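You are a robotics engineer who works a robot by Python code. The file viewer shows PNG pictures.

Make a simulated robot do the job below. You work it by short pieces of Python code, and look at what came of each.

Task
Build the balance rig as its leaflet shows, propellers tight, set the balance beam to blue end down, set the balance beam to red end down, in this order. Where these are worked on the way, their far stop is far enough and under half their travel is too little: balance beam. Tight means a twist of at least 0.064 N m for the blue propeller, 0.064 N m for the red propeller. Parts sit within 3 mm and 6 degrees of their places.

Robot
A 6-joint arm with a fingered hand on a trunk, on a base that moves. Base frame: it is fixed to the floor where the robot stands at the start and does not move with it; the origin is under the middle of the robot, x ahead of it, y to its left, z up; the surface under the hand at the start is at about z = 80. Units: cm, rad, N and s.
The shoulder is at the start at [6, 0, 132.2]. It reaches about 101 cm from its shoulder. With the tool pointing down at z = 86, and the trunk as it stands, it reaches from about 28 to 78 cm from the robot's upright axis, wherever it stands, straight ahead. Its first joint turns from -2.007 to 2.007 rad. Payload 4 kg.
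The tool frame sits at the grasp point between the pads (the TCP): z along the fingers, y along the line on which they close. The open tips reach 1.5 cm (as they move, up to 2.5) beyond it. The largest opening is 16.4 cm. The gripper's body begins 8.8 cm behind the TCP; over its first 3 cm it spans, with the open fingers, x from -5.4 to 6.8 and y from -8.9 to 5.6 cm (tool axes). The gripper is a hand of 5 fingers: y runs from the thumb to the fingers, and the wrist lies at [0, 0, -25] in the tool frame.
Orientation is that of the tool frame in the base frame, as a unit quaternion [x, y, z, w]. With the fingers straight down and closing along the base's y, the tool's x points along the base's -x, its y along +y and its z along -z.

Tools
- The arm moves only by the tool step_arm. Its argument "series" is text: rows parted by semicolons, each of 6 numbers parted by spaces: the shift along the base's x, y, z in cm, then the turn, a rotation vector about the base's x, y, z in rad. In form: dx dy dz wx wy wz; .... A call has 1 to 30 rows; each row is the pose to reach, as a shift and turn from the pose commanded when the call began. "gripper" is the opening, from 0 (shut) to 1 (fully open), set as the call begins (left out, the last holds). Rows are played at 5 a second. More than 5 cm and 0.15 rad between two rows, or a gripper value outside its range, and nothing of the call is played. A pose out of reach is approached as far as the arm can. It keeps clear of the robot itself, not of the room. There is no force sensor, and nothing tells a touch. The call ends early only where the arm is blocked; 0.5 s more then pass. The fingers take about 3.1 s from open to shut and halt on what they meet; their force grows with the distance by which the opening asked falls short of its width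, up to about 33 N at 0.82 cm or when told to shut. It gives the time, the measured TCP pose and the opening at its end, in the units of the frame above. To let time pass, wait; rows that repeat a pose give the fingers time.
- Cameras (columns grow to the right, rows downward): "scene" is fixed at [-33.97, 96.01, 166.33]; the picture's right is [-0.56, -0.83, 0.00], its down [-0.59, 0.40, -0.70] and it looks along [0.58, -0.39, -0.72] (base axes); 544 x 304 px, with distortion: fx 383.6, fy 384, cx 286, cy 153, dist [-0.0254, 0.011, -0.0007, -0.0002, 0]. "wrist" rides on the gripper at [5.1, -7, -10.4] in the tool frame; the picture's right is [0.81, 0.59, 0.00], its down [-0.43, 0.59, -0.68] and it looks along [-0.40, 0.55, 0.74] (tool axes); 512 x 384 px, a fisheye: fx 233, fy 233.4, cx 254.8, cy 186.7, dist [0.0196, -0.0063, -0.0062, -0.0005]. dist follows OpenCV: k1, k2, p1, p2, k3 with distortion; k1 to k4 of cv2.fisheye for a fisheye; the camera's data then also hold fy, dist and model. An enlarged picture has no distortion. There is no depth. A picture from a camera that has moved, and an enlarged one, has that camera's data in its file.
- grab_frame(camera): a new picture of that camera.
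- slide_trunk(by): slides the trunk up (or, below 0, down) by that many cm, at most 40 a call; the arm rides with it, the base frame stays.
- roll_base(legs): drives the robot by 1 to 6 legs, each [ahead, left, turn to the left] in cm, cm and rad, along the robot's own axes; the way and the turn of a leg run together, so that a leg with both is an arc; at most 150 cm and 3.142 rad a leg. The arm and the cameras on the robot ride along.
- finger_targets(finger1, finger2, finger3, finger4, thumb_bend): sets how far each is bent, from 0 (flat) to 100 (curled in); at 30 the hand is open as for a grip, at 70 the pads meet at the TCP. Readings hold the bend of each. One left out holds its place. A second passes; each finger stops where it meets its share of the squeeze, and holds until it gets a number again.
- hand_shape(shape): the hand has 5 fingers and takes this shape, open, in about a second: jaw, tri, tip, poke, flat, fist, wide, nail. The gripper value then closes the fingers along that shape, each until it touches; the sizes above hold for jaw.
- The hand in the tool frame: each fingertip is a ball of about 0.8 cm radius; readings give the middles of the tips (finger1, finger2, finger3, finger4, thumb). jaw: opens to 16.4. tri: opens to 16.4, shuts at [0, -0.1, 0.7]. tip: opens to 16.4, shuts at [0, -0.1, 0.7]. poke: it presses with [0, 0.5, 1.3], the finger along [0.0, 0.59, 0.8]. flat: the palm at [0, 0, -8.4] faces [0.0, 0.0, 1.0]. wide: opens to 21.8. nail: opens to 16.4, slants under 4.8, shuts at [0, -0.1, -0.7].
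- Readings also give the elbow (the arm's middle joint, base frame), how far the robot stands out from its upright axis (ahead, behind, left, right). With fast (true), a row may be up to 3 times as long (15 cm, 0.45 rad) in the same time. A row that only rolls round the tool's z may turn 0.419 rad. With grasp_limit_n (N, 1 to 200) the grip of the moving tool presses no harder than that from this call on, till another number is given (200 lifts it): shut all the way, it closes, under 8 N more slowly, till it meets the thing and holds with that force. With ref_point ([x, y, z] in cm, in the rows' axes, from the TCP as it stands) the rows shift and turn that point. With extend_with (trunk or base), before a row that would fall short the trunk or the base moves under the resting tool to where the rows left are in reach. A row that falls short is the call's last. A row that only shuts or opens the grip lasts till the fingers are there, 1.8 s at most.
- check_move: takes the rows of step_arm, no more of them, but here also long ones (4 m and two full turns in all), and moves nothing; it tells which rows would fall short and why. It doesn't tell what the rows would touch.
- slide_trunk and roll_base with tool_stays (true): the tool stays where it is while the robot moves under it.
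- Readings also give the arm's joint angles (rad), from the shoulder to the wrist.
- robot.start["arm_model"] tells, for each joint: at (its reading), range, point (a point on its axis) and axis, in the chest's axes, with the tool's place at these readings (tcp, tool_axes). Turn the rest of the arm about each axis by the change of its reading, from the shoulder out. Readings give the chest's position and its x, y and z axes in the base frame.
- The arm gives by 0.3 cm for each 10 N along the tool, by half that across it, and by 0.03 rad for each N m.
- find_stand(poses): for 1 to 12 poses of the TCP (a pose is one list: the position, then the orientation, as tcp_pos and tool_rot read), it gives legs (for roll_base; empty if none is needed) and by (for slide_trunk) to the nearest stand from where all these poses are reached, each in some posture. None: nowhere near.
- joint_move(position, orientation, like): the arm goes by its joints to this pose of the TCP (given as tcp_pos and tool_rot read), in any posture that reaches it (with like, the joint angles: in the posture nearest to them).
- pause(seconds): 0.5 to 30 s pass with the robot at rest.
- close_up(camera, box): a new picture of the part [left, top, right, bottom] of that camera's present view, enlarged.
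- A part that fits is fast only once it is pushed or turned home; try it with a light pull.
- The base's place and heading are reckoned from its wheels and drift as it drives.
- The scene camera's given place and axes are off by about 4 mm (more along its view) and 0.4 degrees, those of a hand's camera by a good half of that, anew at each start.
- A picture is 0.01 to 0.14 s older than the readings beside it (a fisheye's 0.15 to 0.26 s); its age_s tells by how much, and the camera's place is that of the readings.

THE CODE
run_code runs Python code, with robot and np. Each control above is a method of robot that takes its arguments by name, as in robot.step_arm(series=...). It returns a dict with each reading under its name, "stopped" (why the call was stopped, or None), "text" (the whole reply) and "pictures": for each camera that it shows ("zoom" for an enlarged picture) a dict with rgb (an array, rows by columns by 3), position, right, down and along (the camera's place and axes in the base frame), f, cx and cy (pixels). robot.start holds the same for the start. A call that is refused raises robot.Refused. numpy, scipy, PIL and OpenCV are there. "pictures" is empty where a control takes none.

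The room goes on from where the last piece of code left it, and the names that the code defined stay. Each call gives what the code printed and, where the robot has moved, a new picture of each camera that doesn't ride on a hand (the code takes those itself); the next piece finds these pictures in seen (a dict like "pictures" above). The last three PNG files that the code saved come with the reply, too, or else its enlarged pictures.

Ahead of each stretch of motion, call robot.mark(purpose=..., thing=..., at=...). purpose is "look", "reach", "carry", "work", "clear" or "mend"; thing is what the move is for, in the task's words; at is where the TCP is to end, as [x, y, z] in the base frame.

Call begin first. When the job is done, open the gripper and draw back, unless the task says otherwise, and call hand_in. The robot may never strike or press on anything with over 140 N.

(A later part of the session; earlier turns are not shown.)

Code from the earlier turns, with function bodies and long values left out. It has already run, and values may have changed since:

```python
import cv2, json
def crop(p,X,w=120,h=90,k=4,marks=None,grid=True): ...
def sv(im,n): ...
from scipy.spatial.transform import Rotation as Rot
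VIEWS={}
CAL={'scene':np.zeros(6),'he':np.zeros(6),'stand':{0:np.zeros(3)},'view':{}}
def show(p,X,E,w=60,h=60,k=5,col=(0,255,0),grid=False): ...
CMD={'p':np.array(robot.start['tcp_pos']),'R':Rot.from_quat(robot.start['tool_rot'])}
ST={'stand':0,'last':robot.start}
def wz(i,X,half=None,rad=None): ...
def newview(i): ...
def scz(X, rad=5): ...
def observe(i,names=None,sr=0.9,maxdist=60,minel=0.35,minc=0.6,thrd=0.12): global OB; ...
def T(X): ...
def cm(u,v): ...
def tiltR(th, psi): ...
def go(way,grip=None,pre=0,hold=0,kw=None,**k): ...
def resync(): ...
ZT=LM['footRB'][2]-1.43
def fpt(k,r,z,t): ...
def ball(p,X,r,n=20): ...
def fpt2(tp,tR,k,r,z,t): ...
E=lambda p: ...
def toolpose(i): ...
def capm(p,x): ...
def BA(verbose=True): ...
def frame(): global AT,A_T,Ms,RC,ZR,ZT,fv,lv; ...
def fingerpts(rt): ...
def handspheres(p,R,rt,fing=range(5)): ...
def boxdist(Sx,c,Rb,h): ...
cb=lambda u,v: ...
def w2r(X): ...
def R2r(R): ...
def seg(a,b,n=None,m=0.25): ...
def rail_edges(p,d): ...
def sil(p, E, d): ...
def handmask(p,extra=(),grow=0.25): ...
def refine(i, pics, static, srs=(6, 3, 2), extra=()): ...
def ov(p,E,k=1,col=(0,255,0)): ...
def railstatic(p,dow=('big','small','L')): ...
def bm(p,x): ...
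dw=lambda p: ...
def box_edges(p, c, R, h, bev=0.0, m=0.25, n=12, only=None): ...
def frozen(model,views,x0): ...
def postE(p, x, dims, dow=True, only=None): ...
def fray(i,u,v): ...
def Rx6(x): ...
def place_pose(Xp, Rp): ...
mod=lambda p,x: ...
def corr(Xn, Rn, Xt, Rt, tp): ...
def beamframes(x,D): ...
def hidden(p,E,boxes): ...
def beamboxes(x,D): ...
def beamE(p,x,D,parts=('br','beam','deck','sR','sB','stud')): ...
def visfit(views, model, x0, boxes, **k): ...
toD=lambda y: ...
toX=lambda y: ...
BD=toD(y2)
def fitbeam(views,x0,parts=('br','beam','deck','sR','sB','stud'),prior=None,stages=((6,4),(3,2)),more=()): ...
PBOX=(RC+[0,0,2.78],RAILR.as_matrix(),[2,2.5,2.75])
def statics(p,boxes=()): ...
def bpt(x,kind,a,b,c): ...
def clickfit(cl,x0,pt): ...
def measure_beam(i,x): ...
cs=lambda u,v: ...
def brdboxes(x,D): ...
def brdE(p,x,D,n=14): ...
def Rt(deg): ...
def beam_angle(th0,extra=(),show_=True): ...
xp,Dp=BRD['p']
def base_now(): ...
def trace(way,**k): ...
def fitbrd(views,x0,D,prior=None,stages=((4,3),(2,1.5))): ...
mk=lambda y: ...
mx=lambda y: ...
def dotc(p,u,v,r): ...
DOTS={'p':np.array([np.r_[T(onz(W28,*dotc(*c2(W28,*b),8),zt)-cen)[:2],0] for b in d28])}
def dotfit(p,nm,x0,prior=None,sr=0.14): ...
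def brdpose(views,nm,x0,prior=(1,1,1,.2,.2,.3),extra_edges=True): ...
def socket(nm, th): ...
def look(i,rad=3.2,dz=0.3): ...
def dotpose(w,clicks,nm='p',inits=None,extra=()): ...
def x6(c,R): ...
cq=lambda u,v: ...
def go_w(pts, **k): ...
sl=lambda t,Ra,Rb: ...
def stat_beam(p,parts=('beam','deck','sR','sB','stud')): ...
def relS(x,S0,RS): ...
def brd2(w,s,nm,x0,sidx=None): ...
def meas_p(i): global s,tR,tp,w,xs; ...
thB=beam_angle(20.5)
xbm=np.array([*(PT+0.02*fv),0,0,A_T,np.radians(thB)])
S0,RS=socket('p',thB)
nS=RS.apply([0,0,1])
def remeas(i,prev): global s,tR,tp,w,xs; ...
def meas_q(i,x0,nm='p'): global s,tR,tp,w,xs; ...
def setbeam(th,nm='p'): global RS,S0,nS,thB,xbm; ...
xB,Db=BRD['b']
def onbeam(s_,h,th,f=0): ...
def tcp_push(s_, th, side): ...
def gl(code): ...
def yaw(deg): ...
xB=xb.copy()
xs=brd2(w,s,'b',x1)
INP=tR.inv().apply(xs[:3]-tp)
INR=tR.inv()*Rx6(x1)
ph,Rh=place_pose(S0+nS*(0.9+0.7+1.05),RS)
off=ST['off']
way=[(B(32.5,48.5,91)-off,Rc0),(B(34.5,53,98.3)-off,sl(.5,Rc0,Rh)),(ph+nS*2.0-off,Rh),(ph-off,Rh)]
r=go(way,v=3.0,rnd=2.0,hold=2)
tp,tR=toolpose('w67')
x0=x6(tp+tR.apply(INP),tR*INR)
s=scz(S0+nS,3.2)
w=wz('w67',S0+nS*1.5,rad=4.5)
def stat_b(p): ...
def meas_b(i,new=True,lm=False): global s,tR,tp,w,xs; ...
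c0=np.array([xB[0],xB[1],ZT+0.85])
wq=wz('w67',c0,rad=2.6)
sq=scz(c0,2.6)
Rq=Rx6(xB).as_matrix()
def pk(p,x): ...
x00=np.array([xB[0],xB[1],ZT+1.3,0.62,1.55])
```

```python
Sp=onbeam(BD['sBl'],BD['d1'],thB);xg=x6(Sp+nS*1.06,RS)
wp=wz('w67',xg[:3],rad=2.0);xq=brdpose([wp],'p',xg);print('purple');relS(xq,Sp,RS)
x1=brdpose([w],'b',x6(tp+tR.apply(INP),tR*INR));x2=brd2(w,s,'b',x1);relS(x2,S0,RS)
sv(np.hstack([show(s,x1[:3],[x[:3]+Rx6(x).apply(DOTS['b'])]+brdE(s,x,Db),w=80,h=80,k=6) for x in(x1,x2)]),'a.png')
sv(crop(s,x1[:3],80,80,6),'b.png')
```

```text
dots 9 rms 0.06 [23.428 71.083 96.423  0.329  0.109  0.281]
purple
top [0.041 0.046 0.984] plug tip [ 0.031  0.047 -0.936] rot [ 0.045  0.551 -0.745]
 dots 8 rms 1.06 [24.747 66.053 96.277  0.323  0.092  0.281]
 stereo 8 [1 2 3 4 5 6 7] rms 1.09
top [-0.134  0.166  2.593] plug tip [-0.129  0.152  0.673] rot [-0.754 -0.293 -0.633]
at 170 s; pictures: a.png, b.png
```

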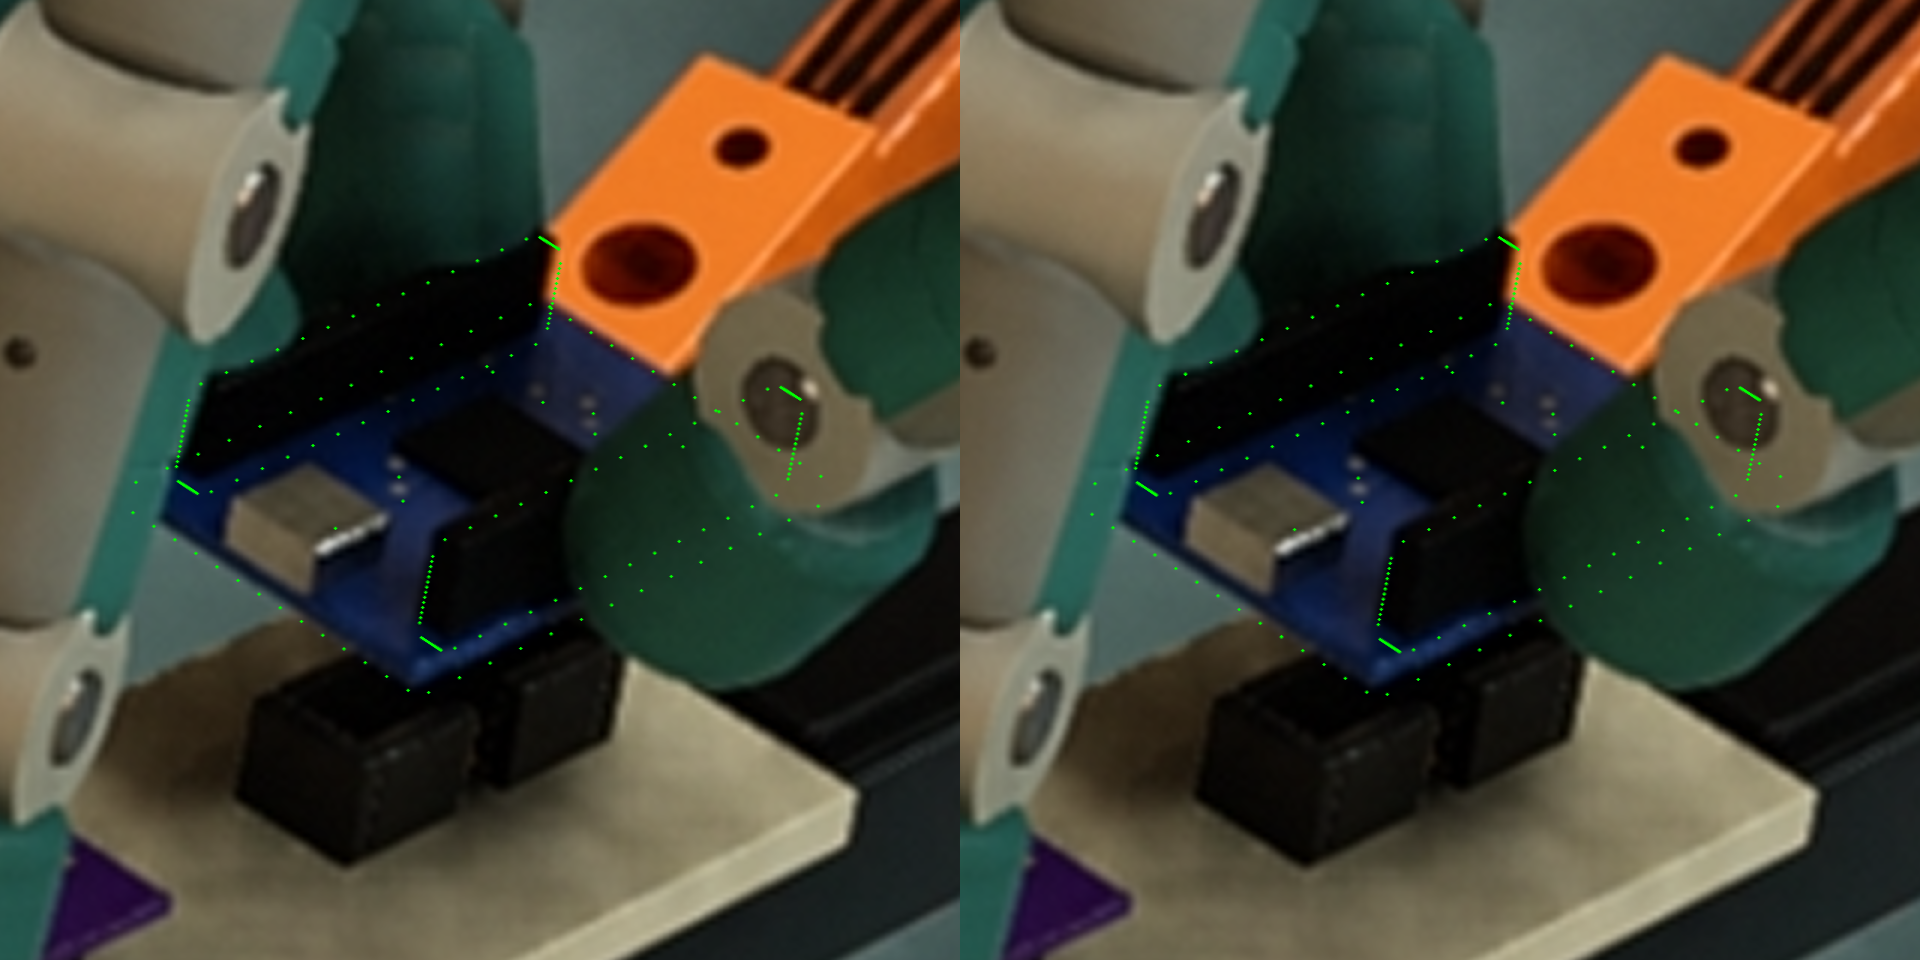

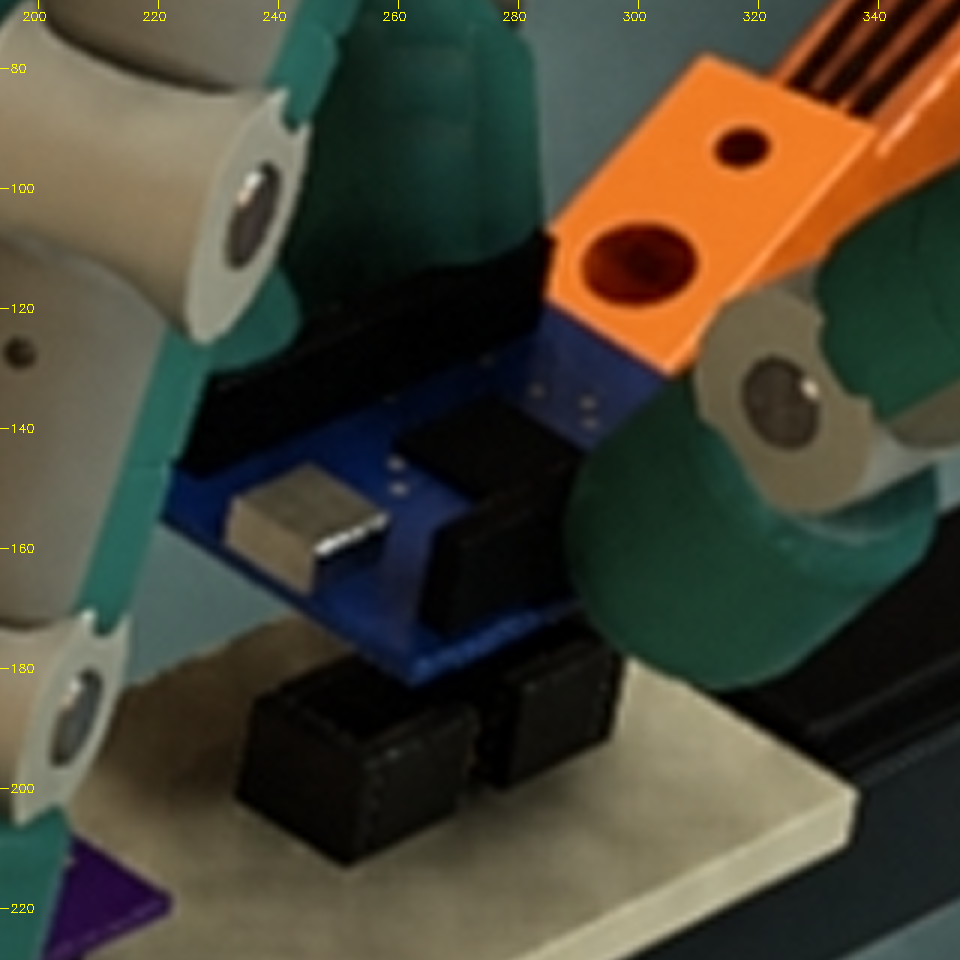

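```python
INP=tR.inv().apply(S0+RS.apply([-0.17,0.17,2.68])-tp);INR=tR.inv()*RS*Rot.from_rotvec(np.radians([-0.5,-0.3,0]))
r=go([(CMD['p']+RS.apply([0.17,-0.19,-0.55]),None)],hold=2)
def meas_b2(i):
    meas_b(i)
    print('predicted',RS.inv().apply(tp+tR.apply(INP)-S0))
    Sp=onbeam(BD['sBl'],BD['d1'],thB);xg=x6(Sp+nS*1.06,RS);wp=wz(i,xg[:3],rad=2.0);xq=brdpose([wp],'p',xg);print('purple');relS(xq,Sp,RS)
    x=x6(tp+tR.apply(INP),tR*INR)
    sv(show(s,x[:3],[x[:3]+Rx6(x).apply(DOTS['b'])]+brdE(s,x,Db)+stat_beam(s),w=100,h=80,k=6),'b.png')
meas_b2('w68')
```

```text
t 171.5 tcp [25.49, 65.5, 96.81] err [ 0.096 -0.043 -0.013] [ 3.867 -5.873 -2.198] open 2.56 stopped None
  q [-1.112, 0.681, 0.0, 2.114, 1.243, 0.253, -0.375] bend [27.0, 64.0, 64.0, 20.0, 63.0] chest [3.19, 19.22, 132.18]
fit [ 0.042  0.066 -0.077 -0.001 -0.002 -0.   ] rms 0.35
 dots 8 rms 1.15 [24.994 66.113 95.685  0.332  0.096  0.286]
top [ 0.111 -0.043  2.055] plug tip [ 0.115 -0.042  0.135] rot [ 0.035 -0.194 -0.321]
 inhand dots [ 0.032 -0.305  1.04 ] [ 0.519  0.06  -0.308]
top [ 0.073 -0.017  2.138] plug tip [ 0.069 -0.015  0.218] rot [ 0.123  0.223 -0.178]
 inhand edges [ 0.058 -0.343  0.957] [ 0.021 -0.32   0.974]
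predicted [ 0.096 -0.054  2.121]
 dots 9 rms 0.06 [23.425 71.085 96.424  0.328  0.109  0.28 ]
purple
top [0.039 0.049 0.985] plug tip [ 0.029  0.049 -0.935] rot [ 0.003  0.572 -0.787]
at 172 s; pictures: scene, a.png, c.png, b.png
```

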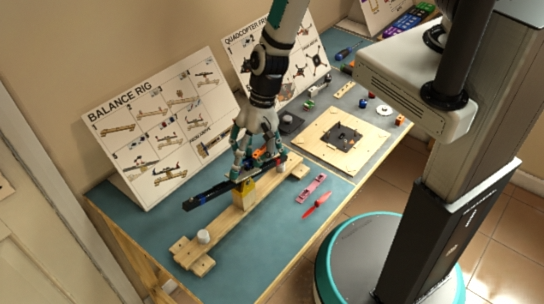

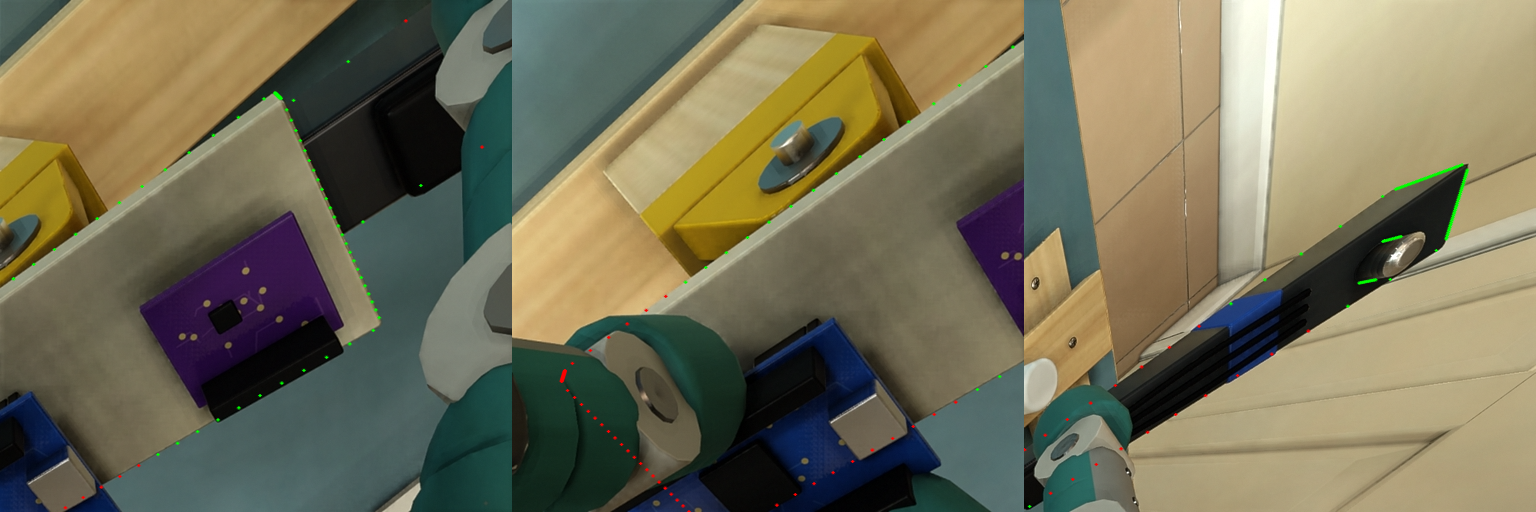

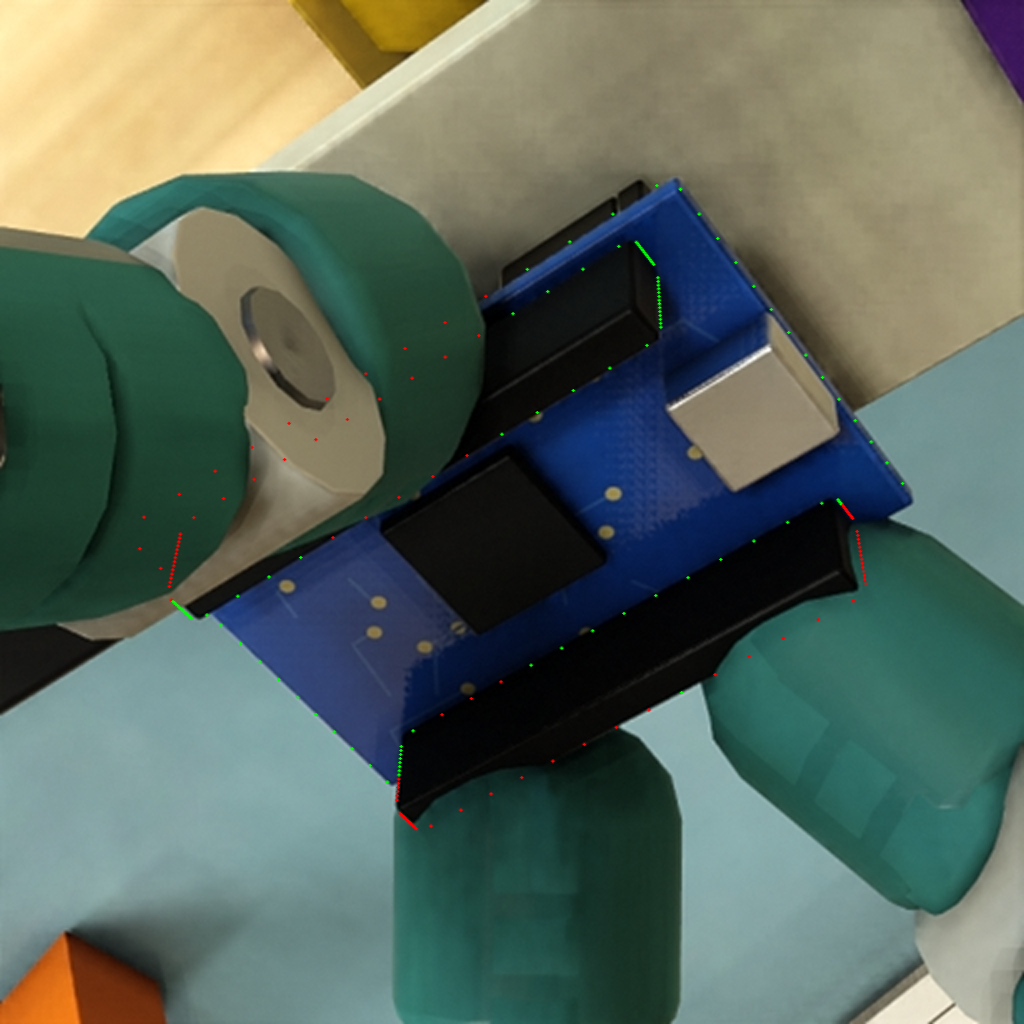

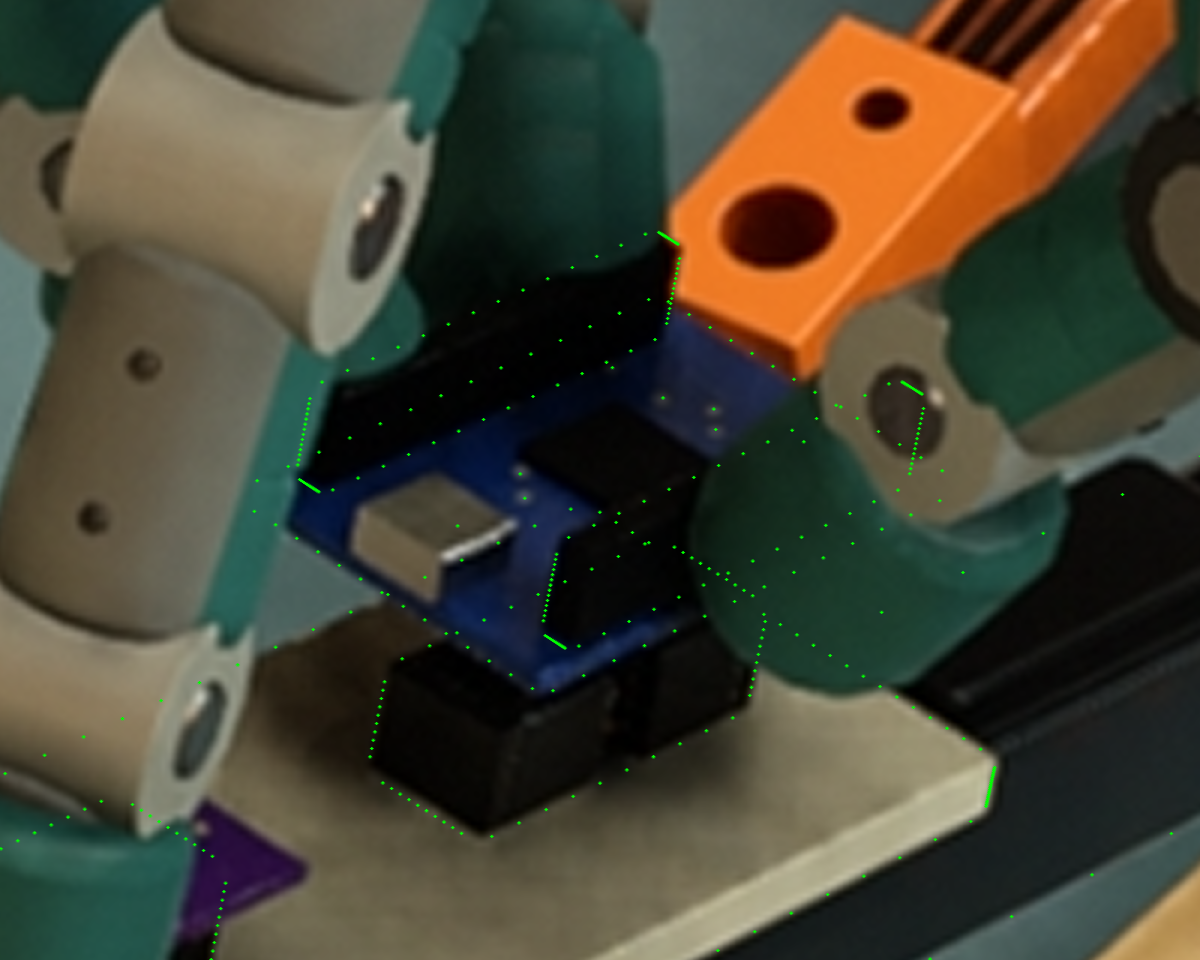

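```python
r=go([(CMD['p']+RS.apply([-0.07,0.01,-0.1]),None),(CMD['p']+RS.apply([-0.07,-0.01,-0.55]),None)],v=0.25,rnd=0,hold=2);print(r['fingertips'])
ST['wv']='w69';newview('w69');CAL['view']['w69']=CAL['view']['w68'].copy();setbeam(beam_angle(-20.4,show_=False),'b')
def meas_b3(i):
    meas_b(i,new=False)
    print('predicted',RS.inv().apply(tp+tR.apply(INP)-S0))
    Sp=onbeam(BD['sBl'],BD['d1'],thB);xg=x6(Sp+nS*1.06,RS);wp=wz(i,xg[:3],rad=2.0);xq=brdpose([wp],'p',xg);print('purple');relS(xq,Sp,RS)
    sv(show(s,xs[:3],[xs[:3]+Rx6(xs).apply(DOTS['b'])]+brdE(s,xs,Db)+stat_beam(s),w=100,h=80,k=6),'b.png')
meas_b3('w69')
```

```text
t 172.8 tcp [25.38, 65.47, 96.54] err [ 0.104 -0.222  0.238] [ 5.044 -4.294 -1.999] open 2.57 stopped None
  q [-1.115, 0.689, 0.0, 2.112, 1.267, 0.25, -0.396] bend [27.0, 64.0, 64.0, 20.0, 63.0] chest [3.12, 19.1, 132.15]
[[9.05, -2.86, 0.43], [1.12, 1.63, 0.71], [-1.21, 1.62, 0.57], [-9.45, -3.12, 0.29], [-0.01, -1.95, 0.54]]
beam angle -19.879844526179273
fit [-0.048  0.025  0.164 -0.001 -0.    -0.   ] rms 0.27
 dots 8 rms 1.2 [24.891 66.028 95.52   0.315  0.1    0.285]
top [-0.011 -0.141  1.92 ] plug tip [-0.016 -0.158  0.   ] rot [-0.968  0.275 -0.435]
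 inhand dots [ 0.021 -0.299  0.999] [-0.266  0.757 -0.375]
top [ 0.012 -0.165  1.881] plug tip [ 0.005 -0.184 -0.039] rot [-1.046  0.393 -0.274]
 inhand edges [-0.003 -0.275  1.038] [ 0.021 -0.32   0.974]
predicted [-0.032 -0.141  1.946]
 dots 9 rms 0.07 [23.403 71.034 96.537  0.326  0.104  0.279]
purple
top [0.003 0.052 1.101] plug tip [-0.002  0.048 -0.819] rot [-0.27   0.305 -0.815]
at 173 s; pictures: scene, a.png, c.png, b.png
```

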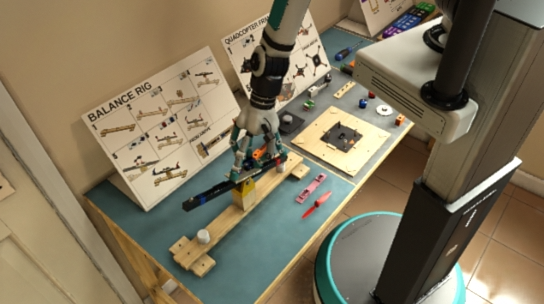

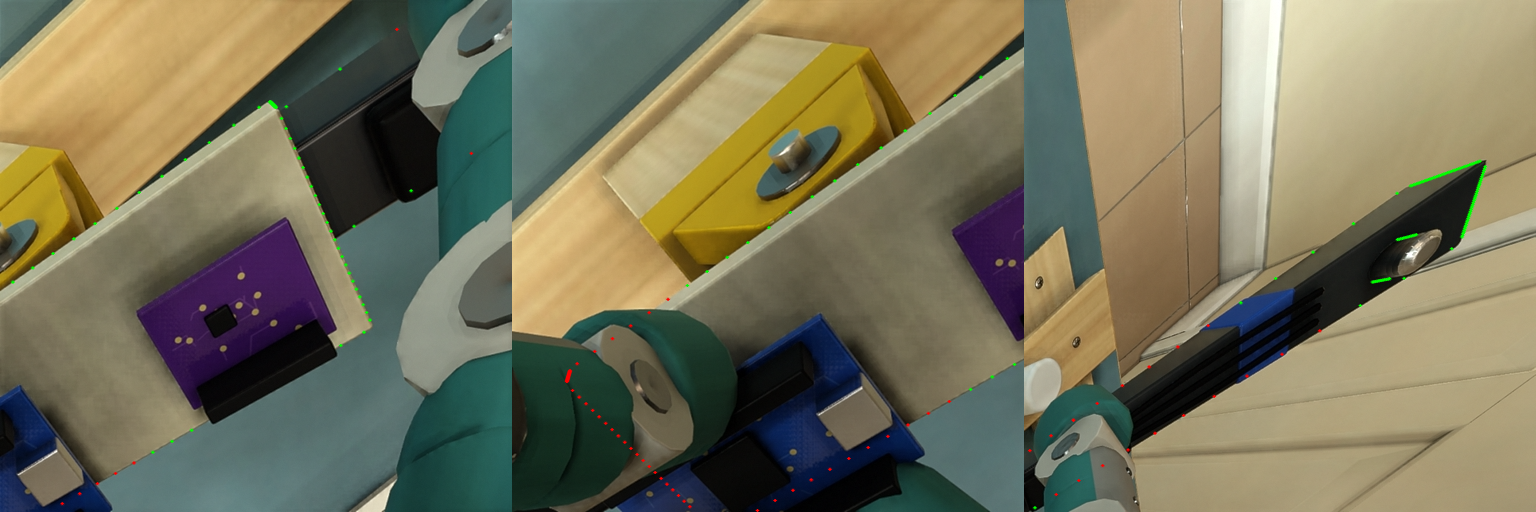

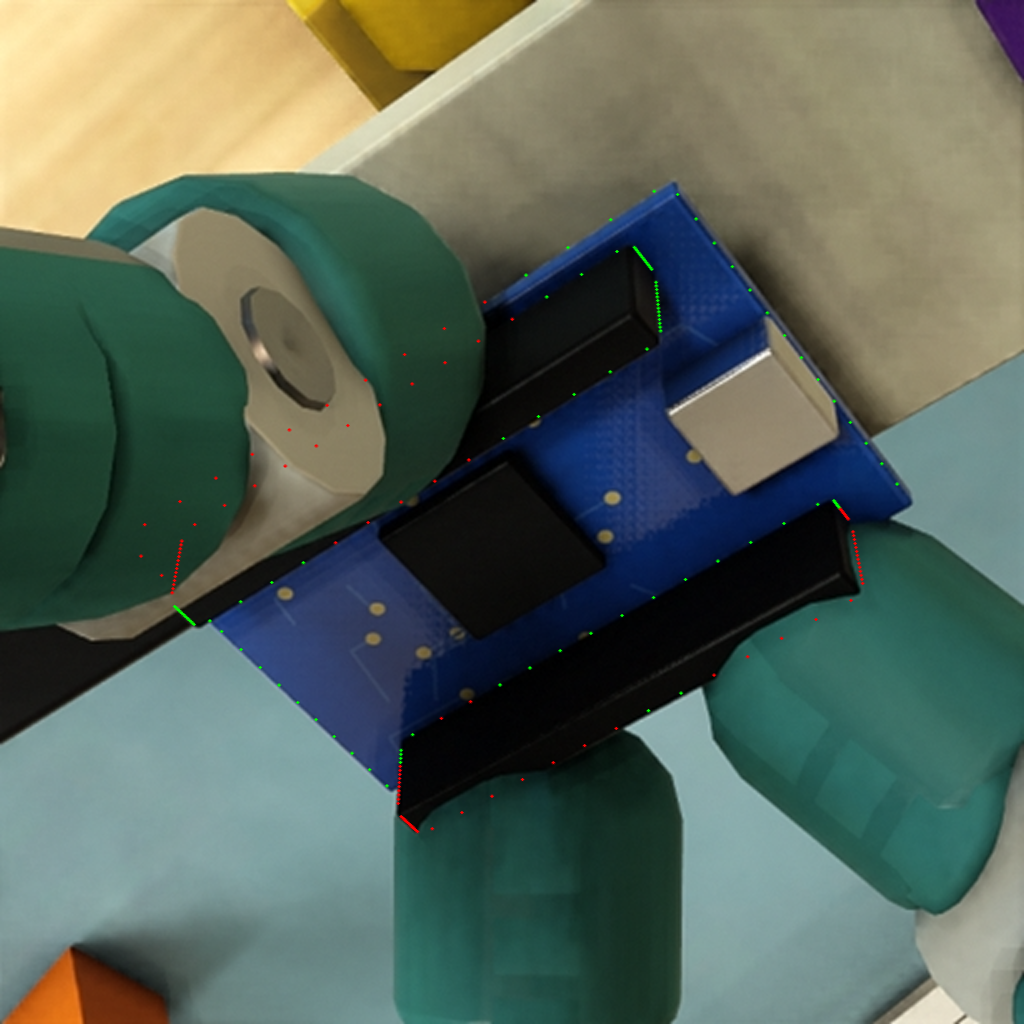

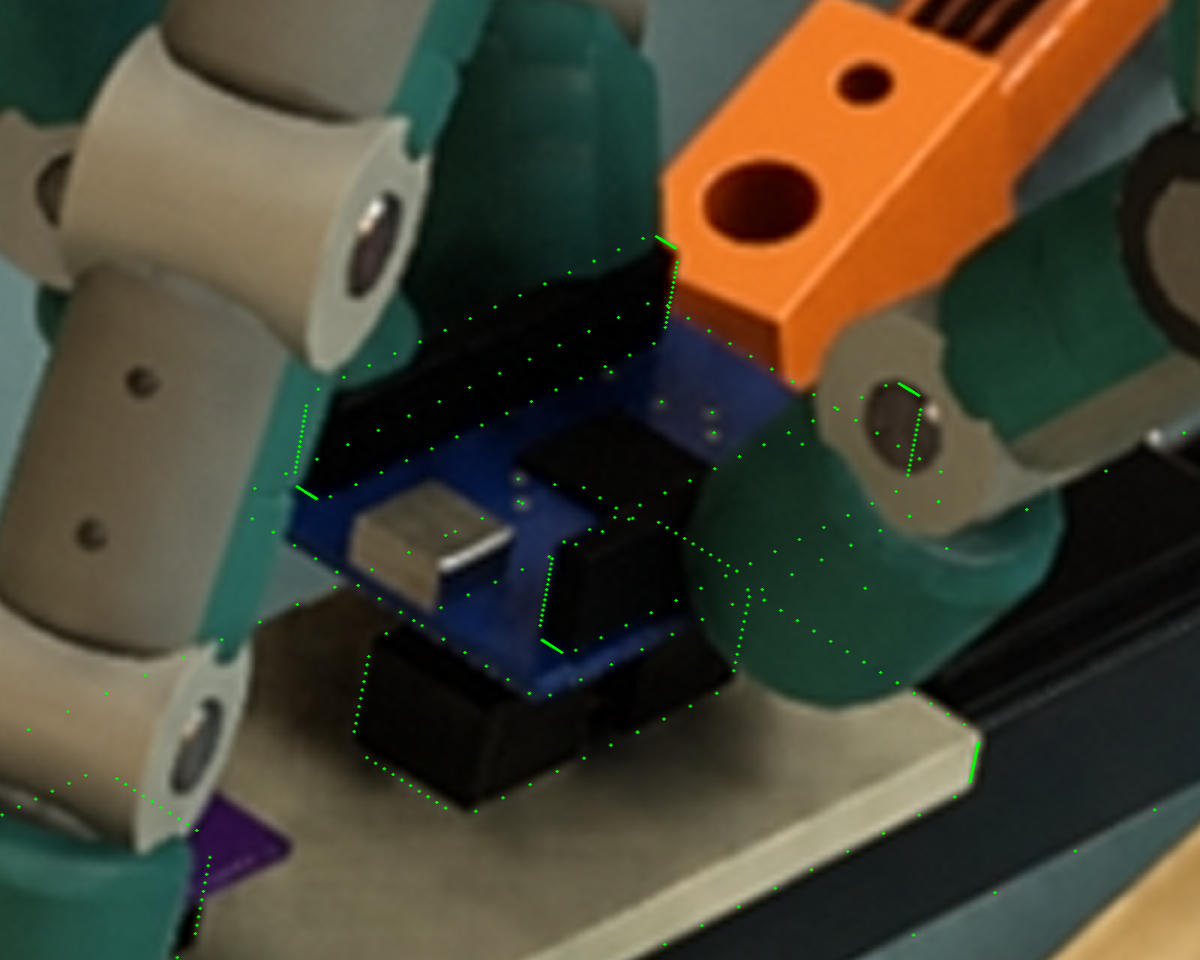

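```python
r=go([(CMD['p']+RS.apply([0,0.02,0.36]),None),(CMD['p']+RS.apply([0.0,0.13,0.36]),None)],v=0.25,rnd=0,hold=2);print(r['fingertips'])
ST['wv']='w70';newview('w70');CAL['view']['w70']=CAL['view']['w68'].copy();setbeam(beam_angle(-19.8,show_=False),'b')
meas_b3('w70')
```

```text
t 174.0 tcp [25.3, 65.73, 96.73] err [0.024 0.038 0.045] [ 3.867 -5.873 -2.198] open 2.58 stopped None
  q [-1.115, 0.684, 0.0, 2.112, 1.244, 0.253, -0.375] bend [27.0, 65.0, 65.0, 20.0, 63.0] chest [3.12, 19.16, 132.13]
[[9.05, -2.86, 0.43], [1.2, 1.64, 0.61], [-1.21, 1.62, 0.57], [-9.45, -3.12, 0.29], [-0.12, -2.12, 0.6]]
beam angle -19.897407969314198
fit [-0.023 -0.015  0.105  0.002  0.001 -0.001] rms 0.34
 dots 8 rms 1.12 [24.884 66.169 95.673  0.324  0.082  0.279]
top [0.022 0.041 2.018] plug tip [0.036 0.028 0.098] rot [-0.754 -0.819 -0.589]
 inhand dots [ 0.026 -0.333  1.045] [-0.079 -0.391 -0.549]
top [0.036 0.024 1.995] plug tip [0.042 0.005 0.075] rot [-1.056 -0.336 -0.488]
 inhand edges [ 0.009 -0.318  1.068] [ 0.021 -0.32   0.974]
predicted [0.035 0.036 2.089]
 dots 9 rms 0.08 [23.405 71.036 96.516  0.326  0.106  0.279]
purple
top [0.006 0.047 1.08 ] plug tip [-0.002  0.043 -0.84 ] rot [-0.25   0.446 -0.816]
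at 174 s; pictures: scene, a.png, c.png, b.png
```

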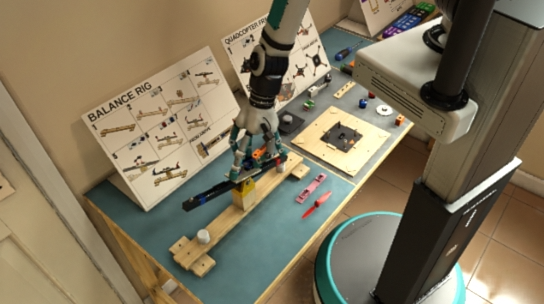

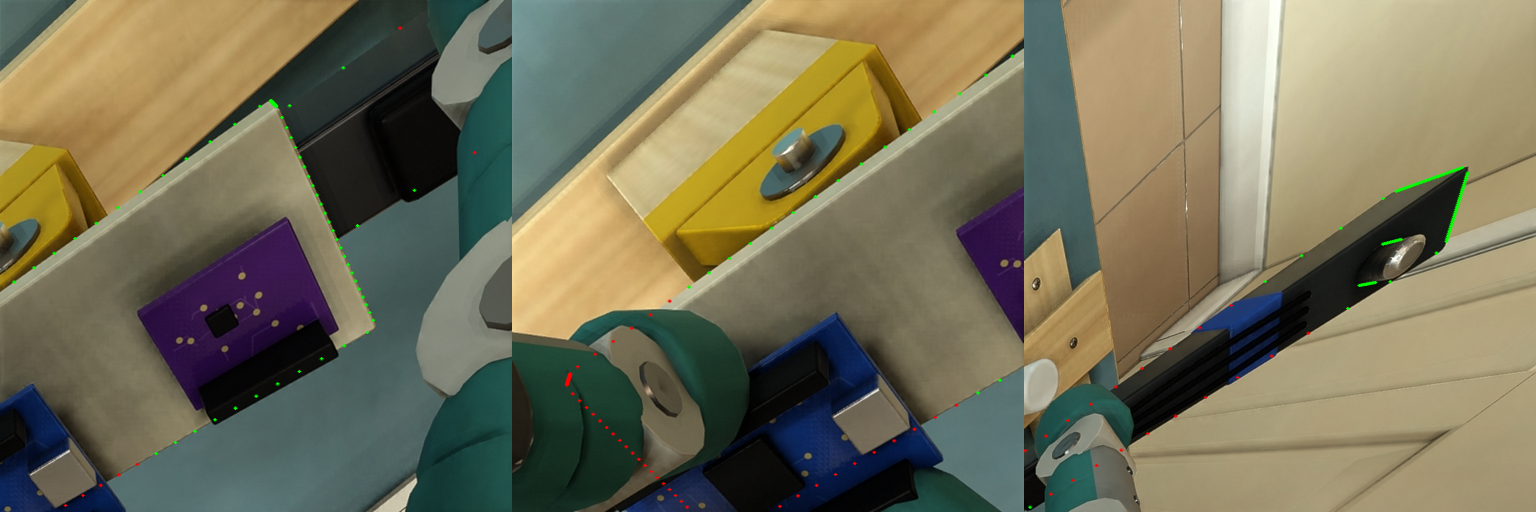

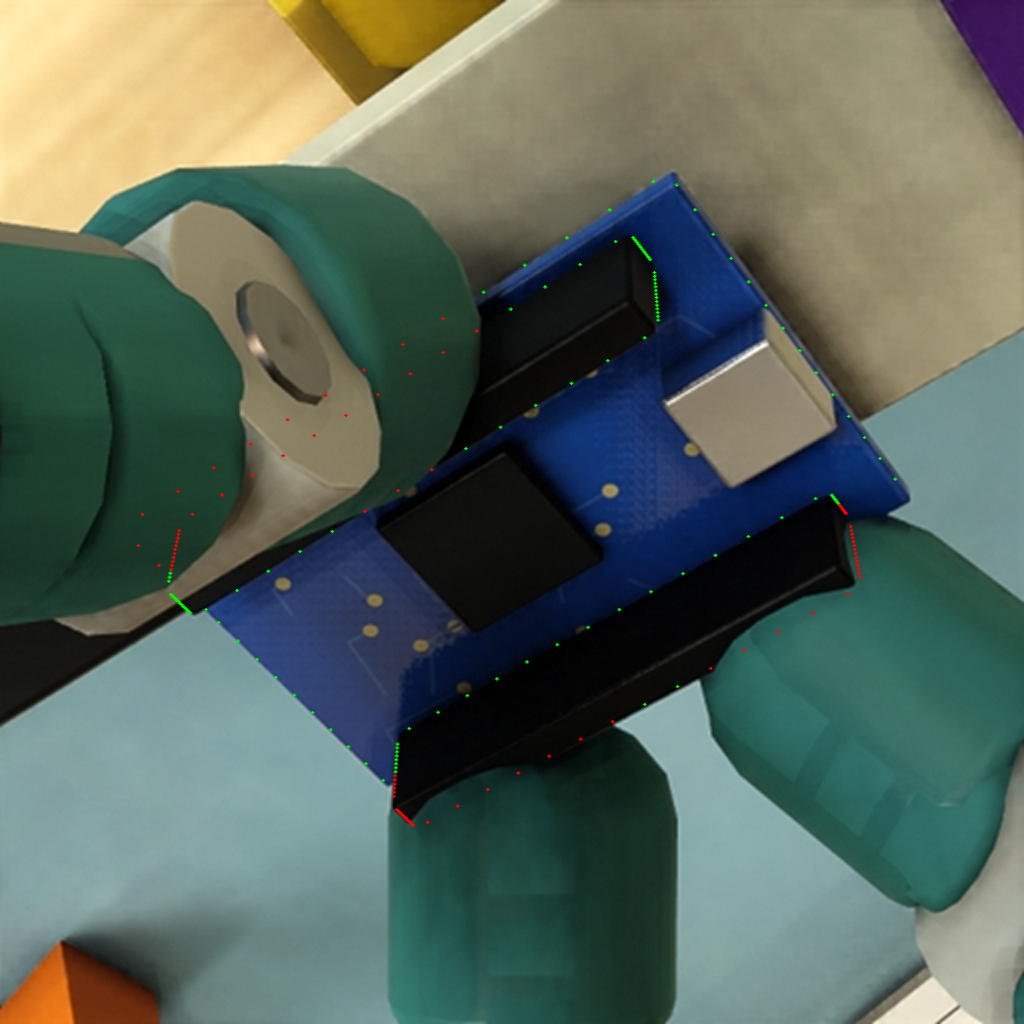

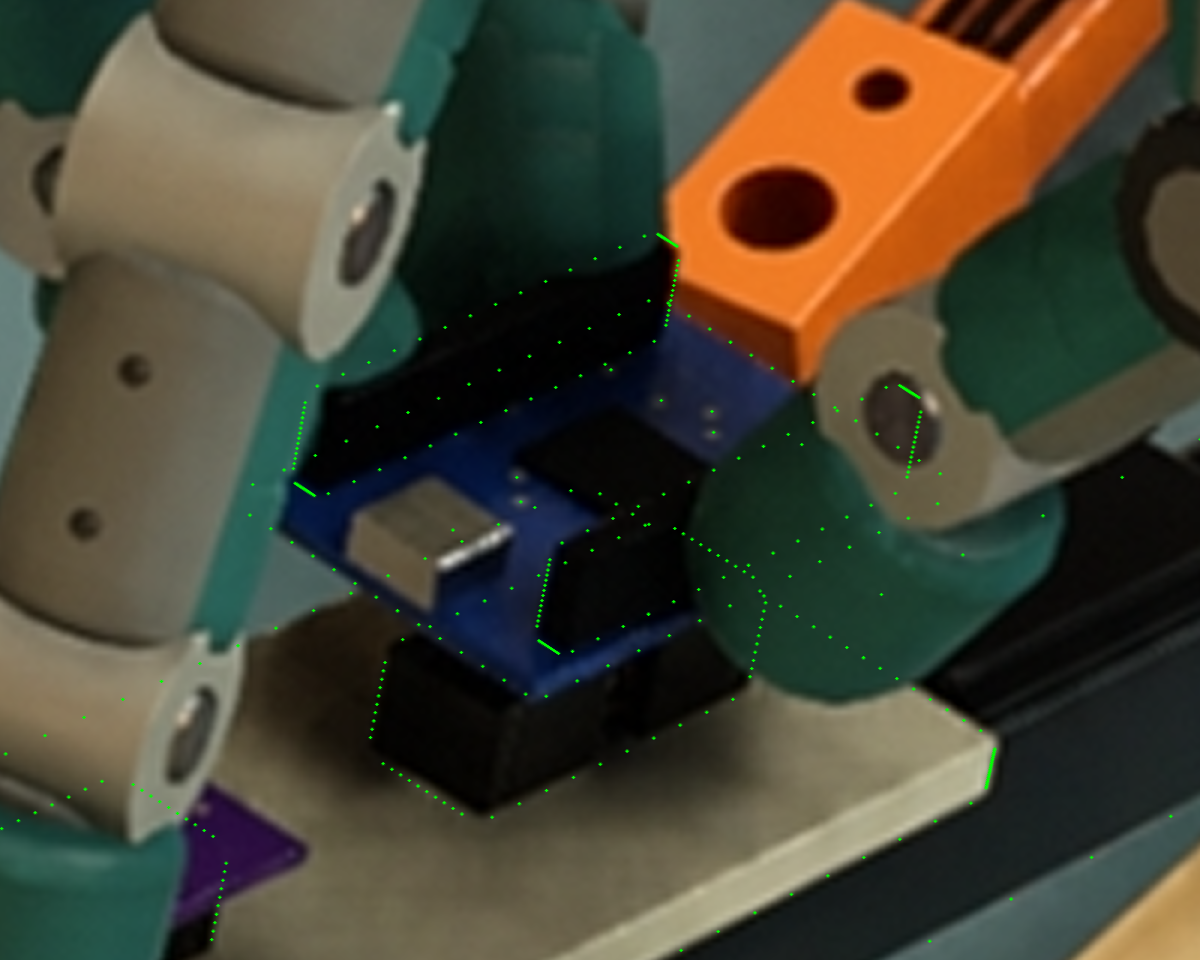

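```python
r=go([(CMD['p']+RS.apply([-0.02,0.07,-0.1]),None),(CMD['p']+RS.apply([-0.02,0.08,-0.5]),None)],v=0.25,rnd=0,hold=2);print(r['fingertips'],RS.inv().apply(np.array(r['tcp_pos'])-CMD['p']))
ST['wv']='w71';newview('w71');CAL['view']['w71']=CAL['view']['w70'].copy()
meas_b3('w71')
```

```text
t 175.1 tcp [25.27, 65.77, 96.4] err [ 0.083 -0.151  0.158] [ 3.867 -5.873 -2.198] open 2.67 stopped None
  q [-1.119, 0.695, 0.0, 2.103, 1.251, 0.251, -0.379] bend [27.0, 65.0, 64.0, 20.0, 63.0] chest [3.12, 19.12, 132.16]
[[9.05, -2.86, 0.43], [1.15, 1.62, 0.61], [-1.21, 1.62, 0.57], [-9.45, -3.12, 0.29], [0.04, -1.91, 0.61]] [ 0.037 -0.105  0.206]
fit [-0.046 -0.061  0.018 -0.002 -0.001 -0.002] rms 0.33
 dots 8 rms 1.18 [24.829 66.24  95.434  0.326  0.107  0.28 ]
top [-0.011  0.039  1.765] plug tip [-0.019  0.034 -0.155] rot [-0.253  0.459 -0.77 ]
 inhand dots [-0.001 -0.332  0.977] [ 0.38   0.859 -0.812]
top [-0.004  0.034  1.763] plug tip [-0.02   0.028 -0.157] rot [-0.335  0.901 -0.668]
 inhand edges [-0.006 -0.326  0.98 ] [ 0.021 -0.32   0.974]
predicted [0.002 0.061 1.769]
 dots 9 rms 0.05 [23.411 71.046 96.497  0.327  0.107  0.279]
purple
top [0.015 0.048 1.059] plug tip [ 0.007  0.045 -0.861] rot [-0.196  0.451 -0.805]
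at 175 s; pictures: scene, a.png, c.png, b.png
```

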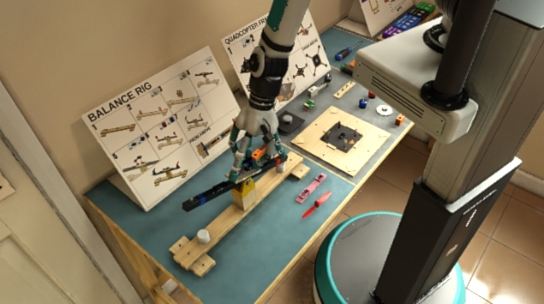

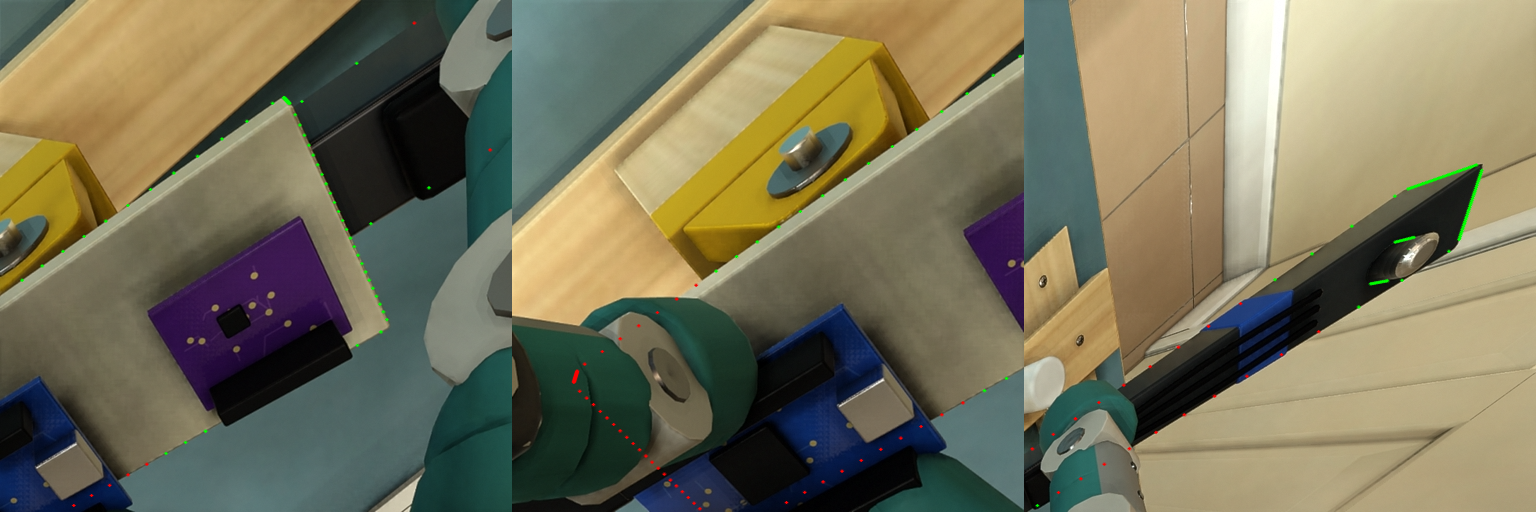

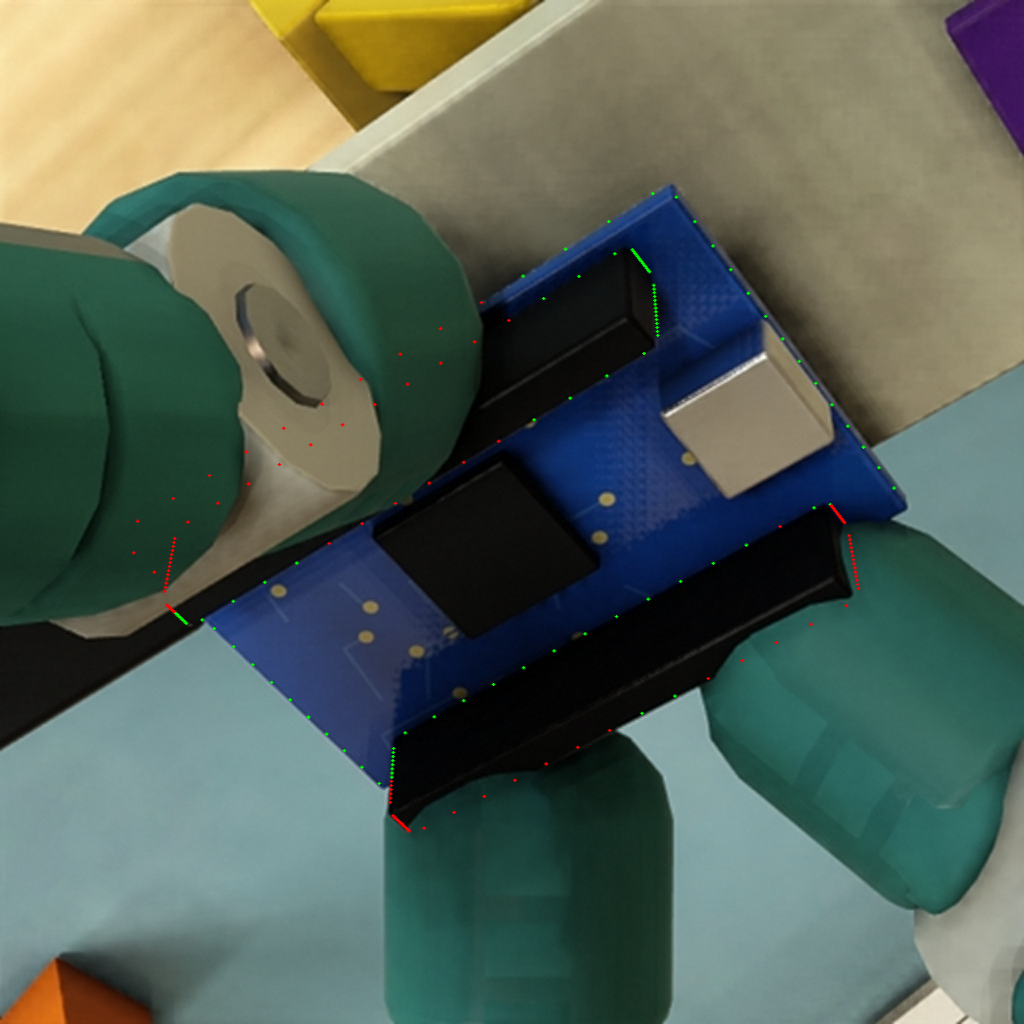

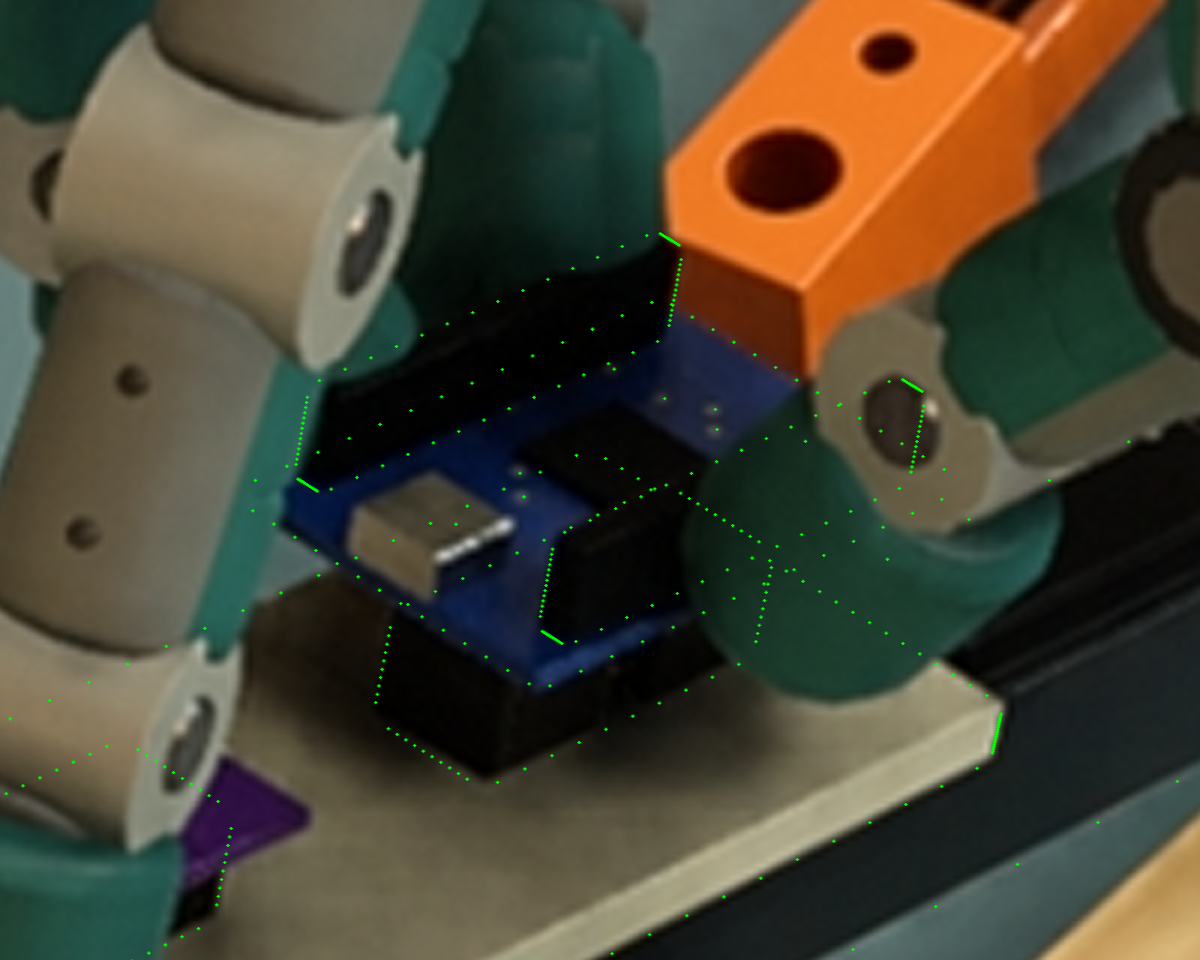

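```python
robot.mark(purpose='work',thing='blue board',at=[float(a) for a in CMD['p']-nS*0.7])
r=go([(CMD['p']+RS.apply([0,0.0,-1.12]),None)],v=0.35,hold=2,kw=dict(grasp_limit_n=22));print(r['fingertips'],RS.inv().apply(np.array(r['tcp_pos'])-CMD['p']))
ST['wv']='w72';newview('w72');CAL['view']['w72']=CAL['view']['w71'].copy()
meas_b3('w72')
```

```text
t 176.6 tcp [25.03, 66.0, 95.74] err [-0.047 -0.286  0.551] [ 5.446 -7.05  -2.483] open 2.76 stopped None
  q [-1.124, 0.719, 0.0, 2.091, 1.302, 0.244, -0.424] bend [27.0, 65.0, 65.0, 20.0, 63.0] chest [3.12, 18.85, 132.24]
[[9.05, -2.86, 0.43], [1.15, 1.62, 0.61], [-1.12, 1.59, 0.55], [-9.45, -3.12, 0.29], [0.0, -1.85, 0.47]] [-0.127 -0.057  0.607]
fit [ 0.041 -0.015  0.027 -0.001 -0.001  0.   ] rms 0.29
 dots 8 rms 1.23 [24.765 66.425 94.864  0.314  0.134  0.292]
top [-0.019  0.028  1.162] plug tip [-0.056  0.02  -0.757] rot [-0.441  2.109 -0.38 ]
 inhand dots [ 0.022 -0.275  0.846] [ 0.204  2.65  -0.294]
top [0.023 0.007 1.116] plug tip [-0.028 -0.014 -0.803] rot [-1.173  2.855 -0.165]
 inhand edges [ 0.001 -0.233  0.893] [ 0.021 -0.32   0.974]
predicted [-0.063  0.027  1.035]
 dots 9 rms 0.06 [23.396 71.022 96.539  0.327  0.103  0.278]
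purple
top [-0.006  0.045  1.105] plug tip [-0.011  0.04  -0.815] rot [-0.262  0.28  -0.839]
at 177 s; pictures: scene, a.png, c.png, b.png
```

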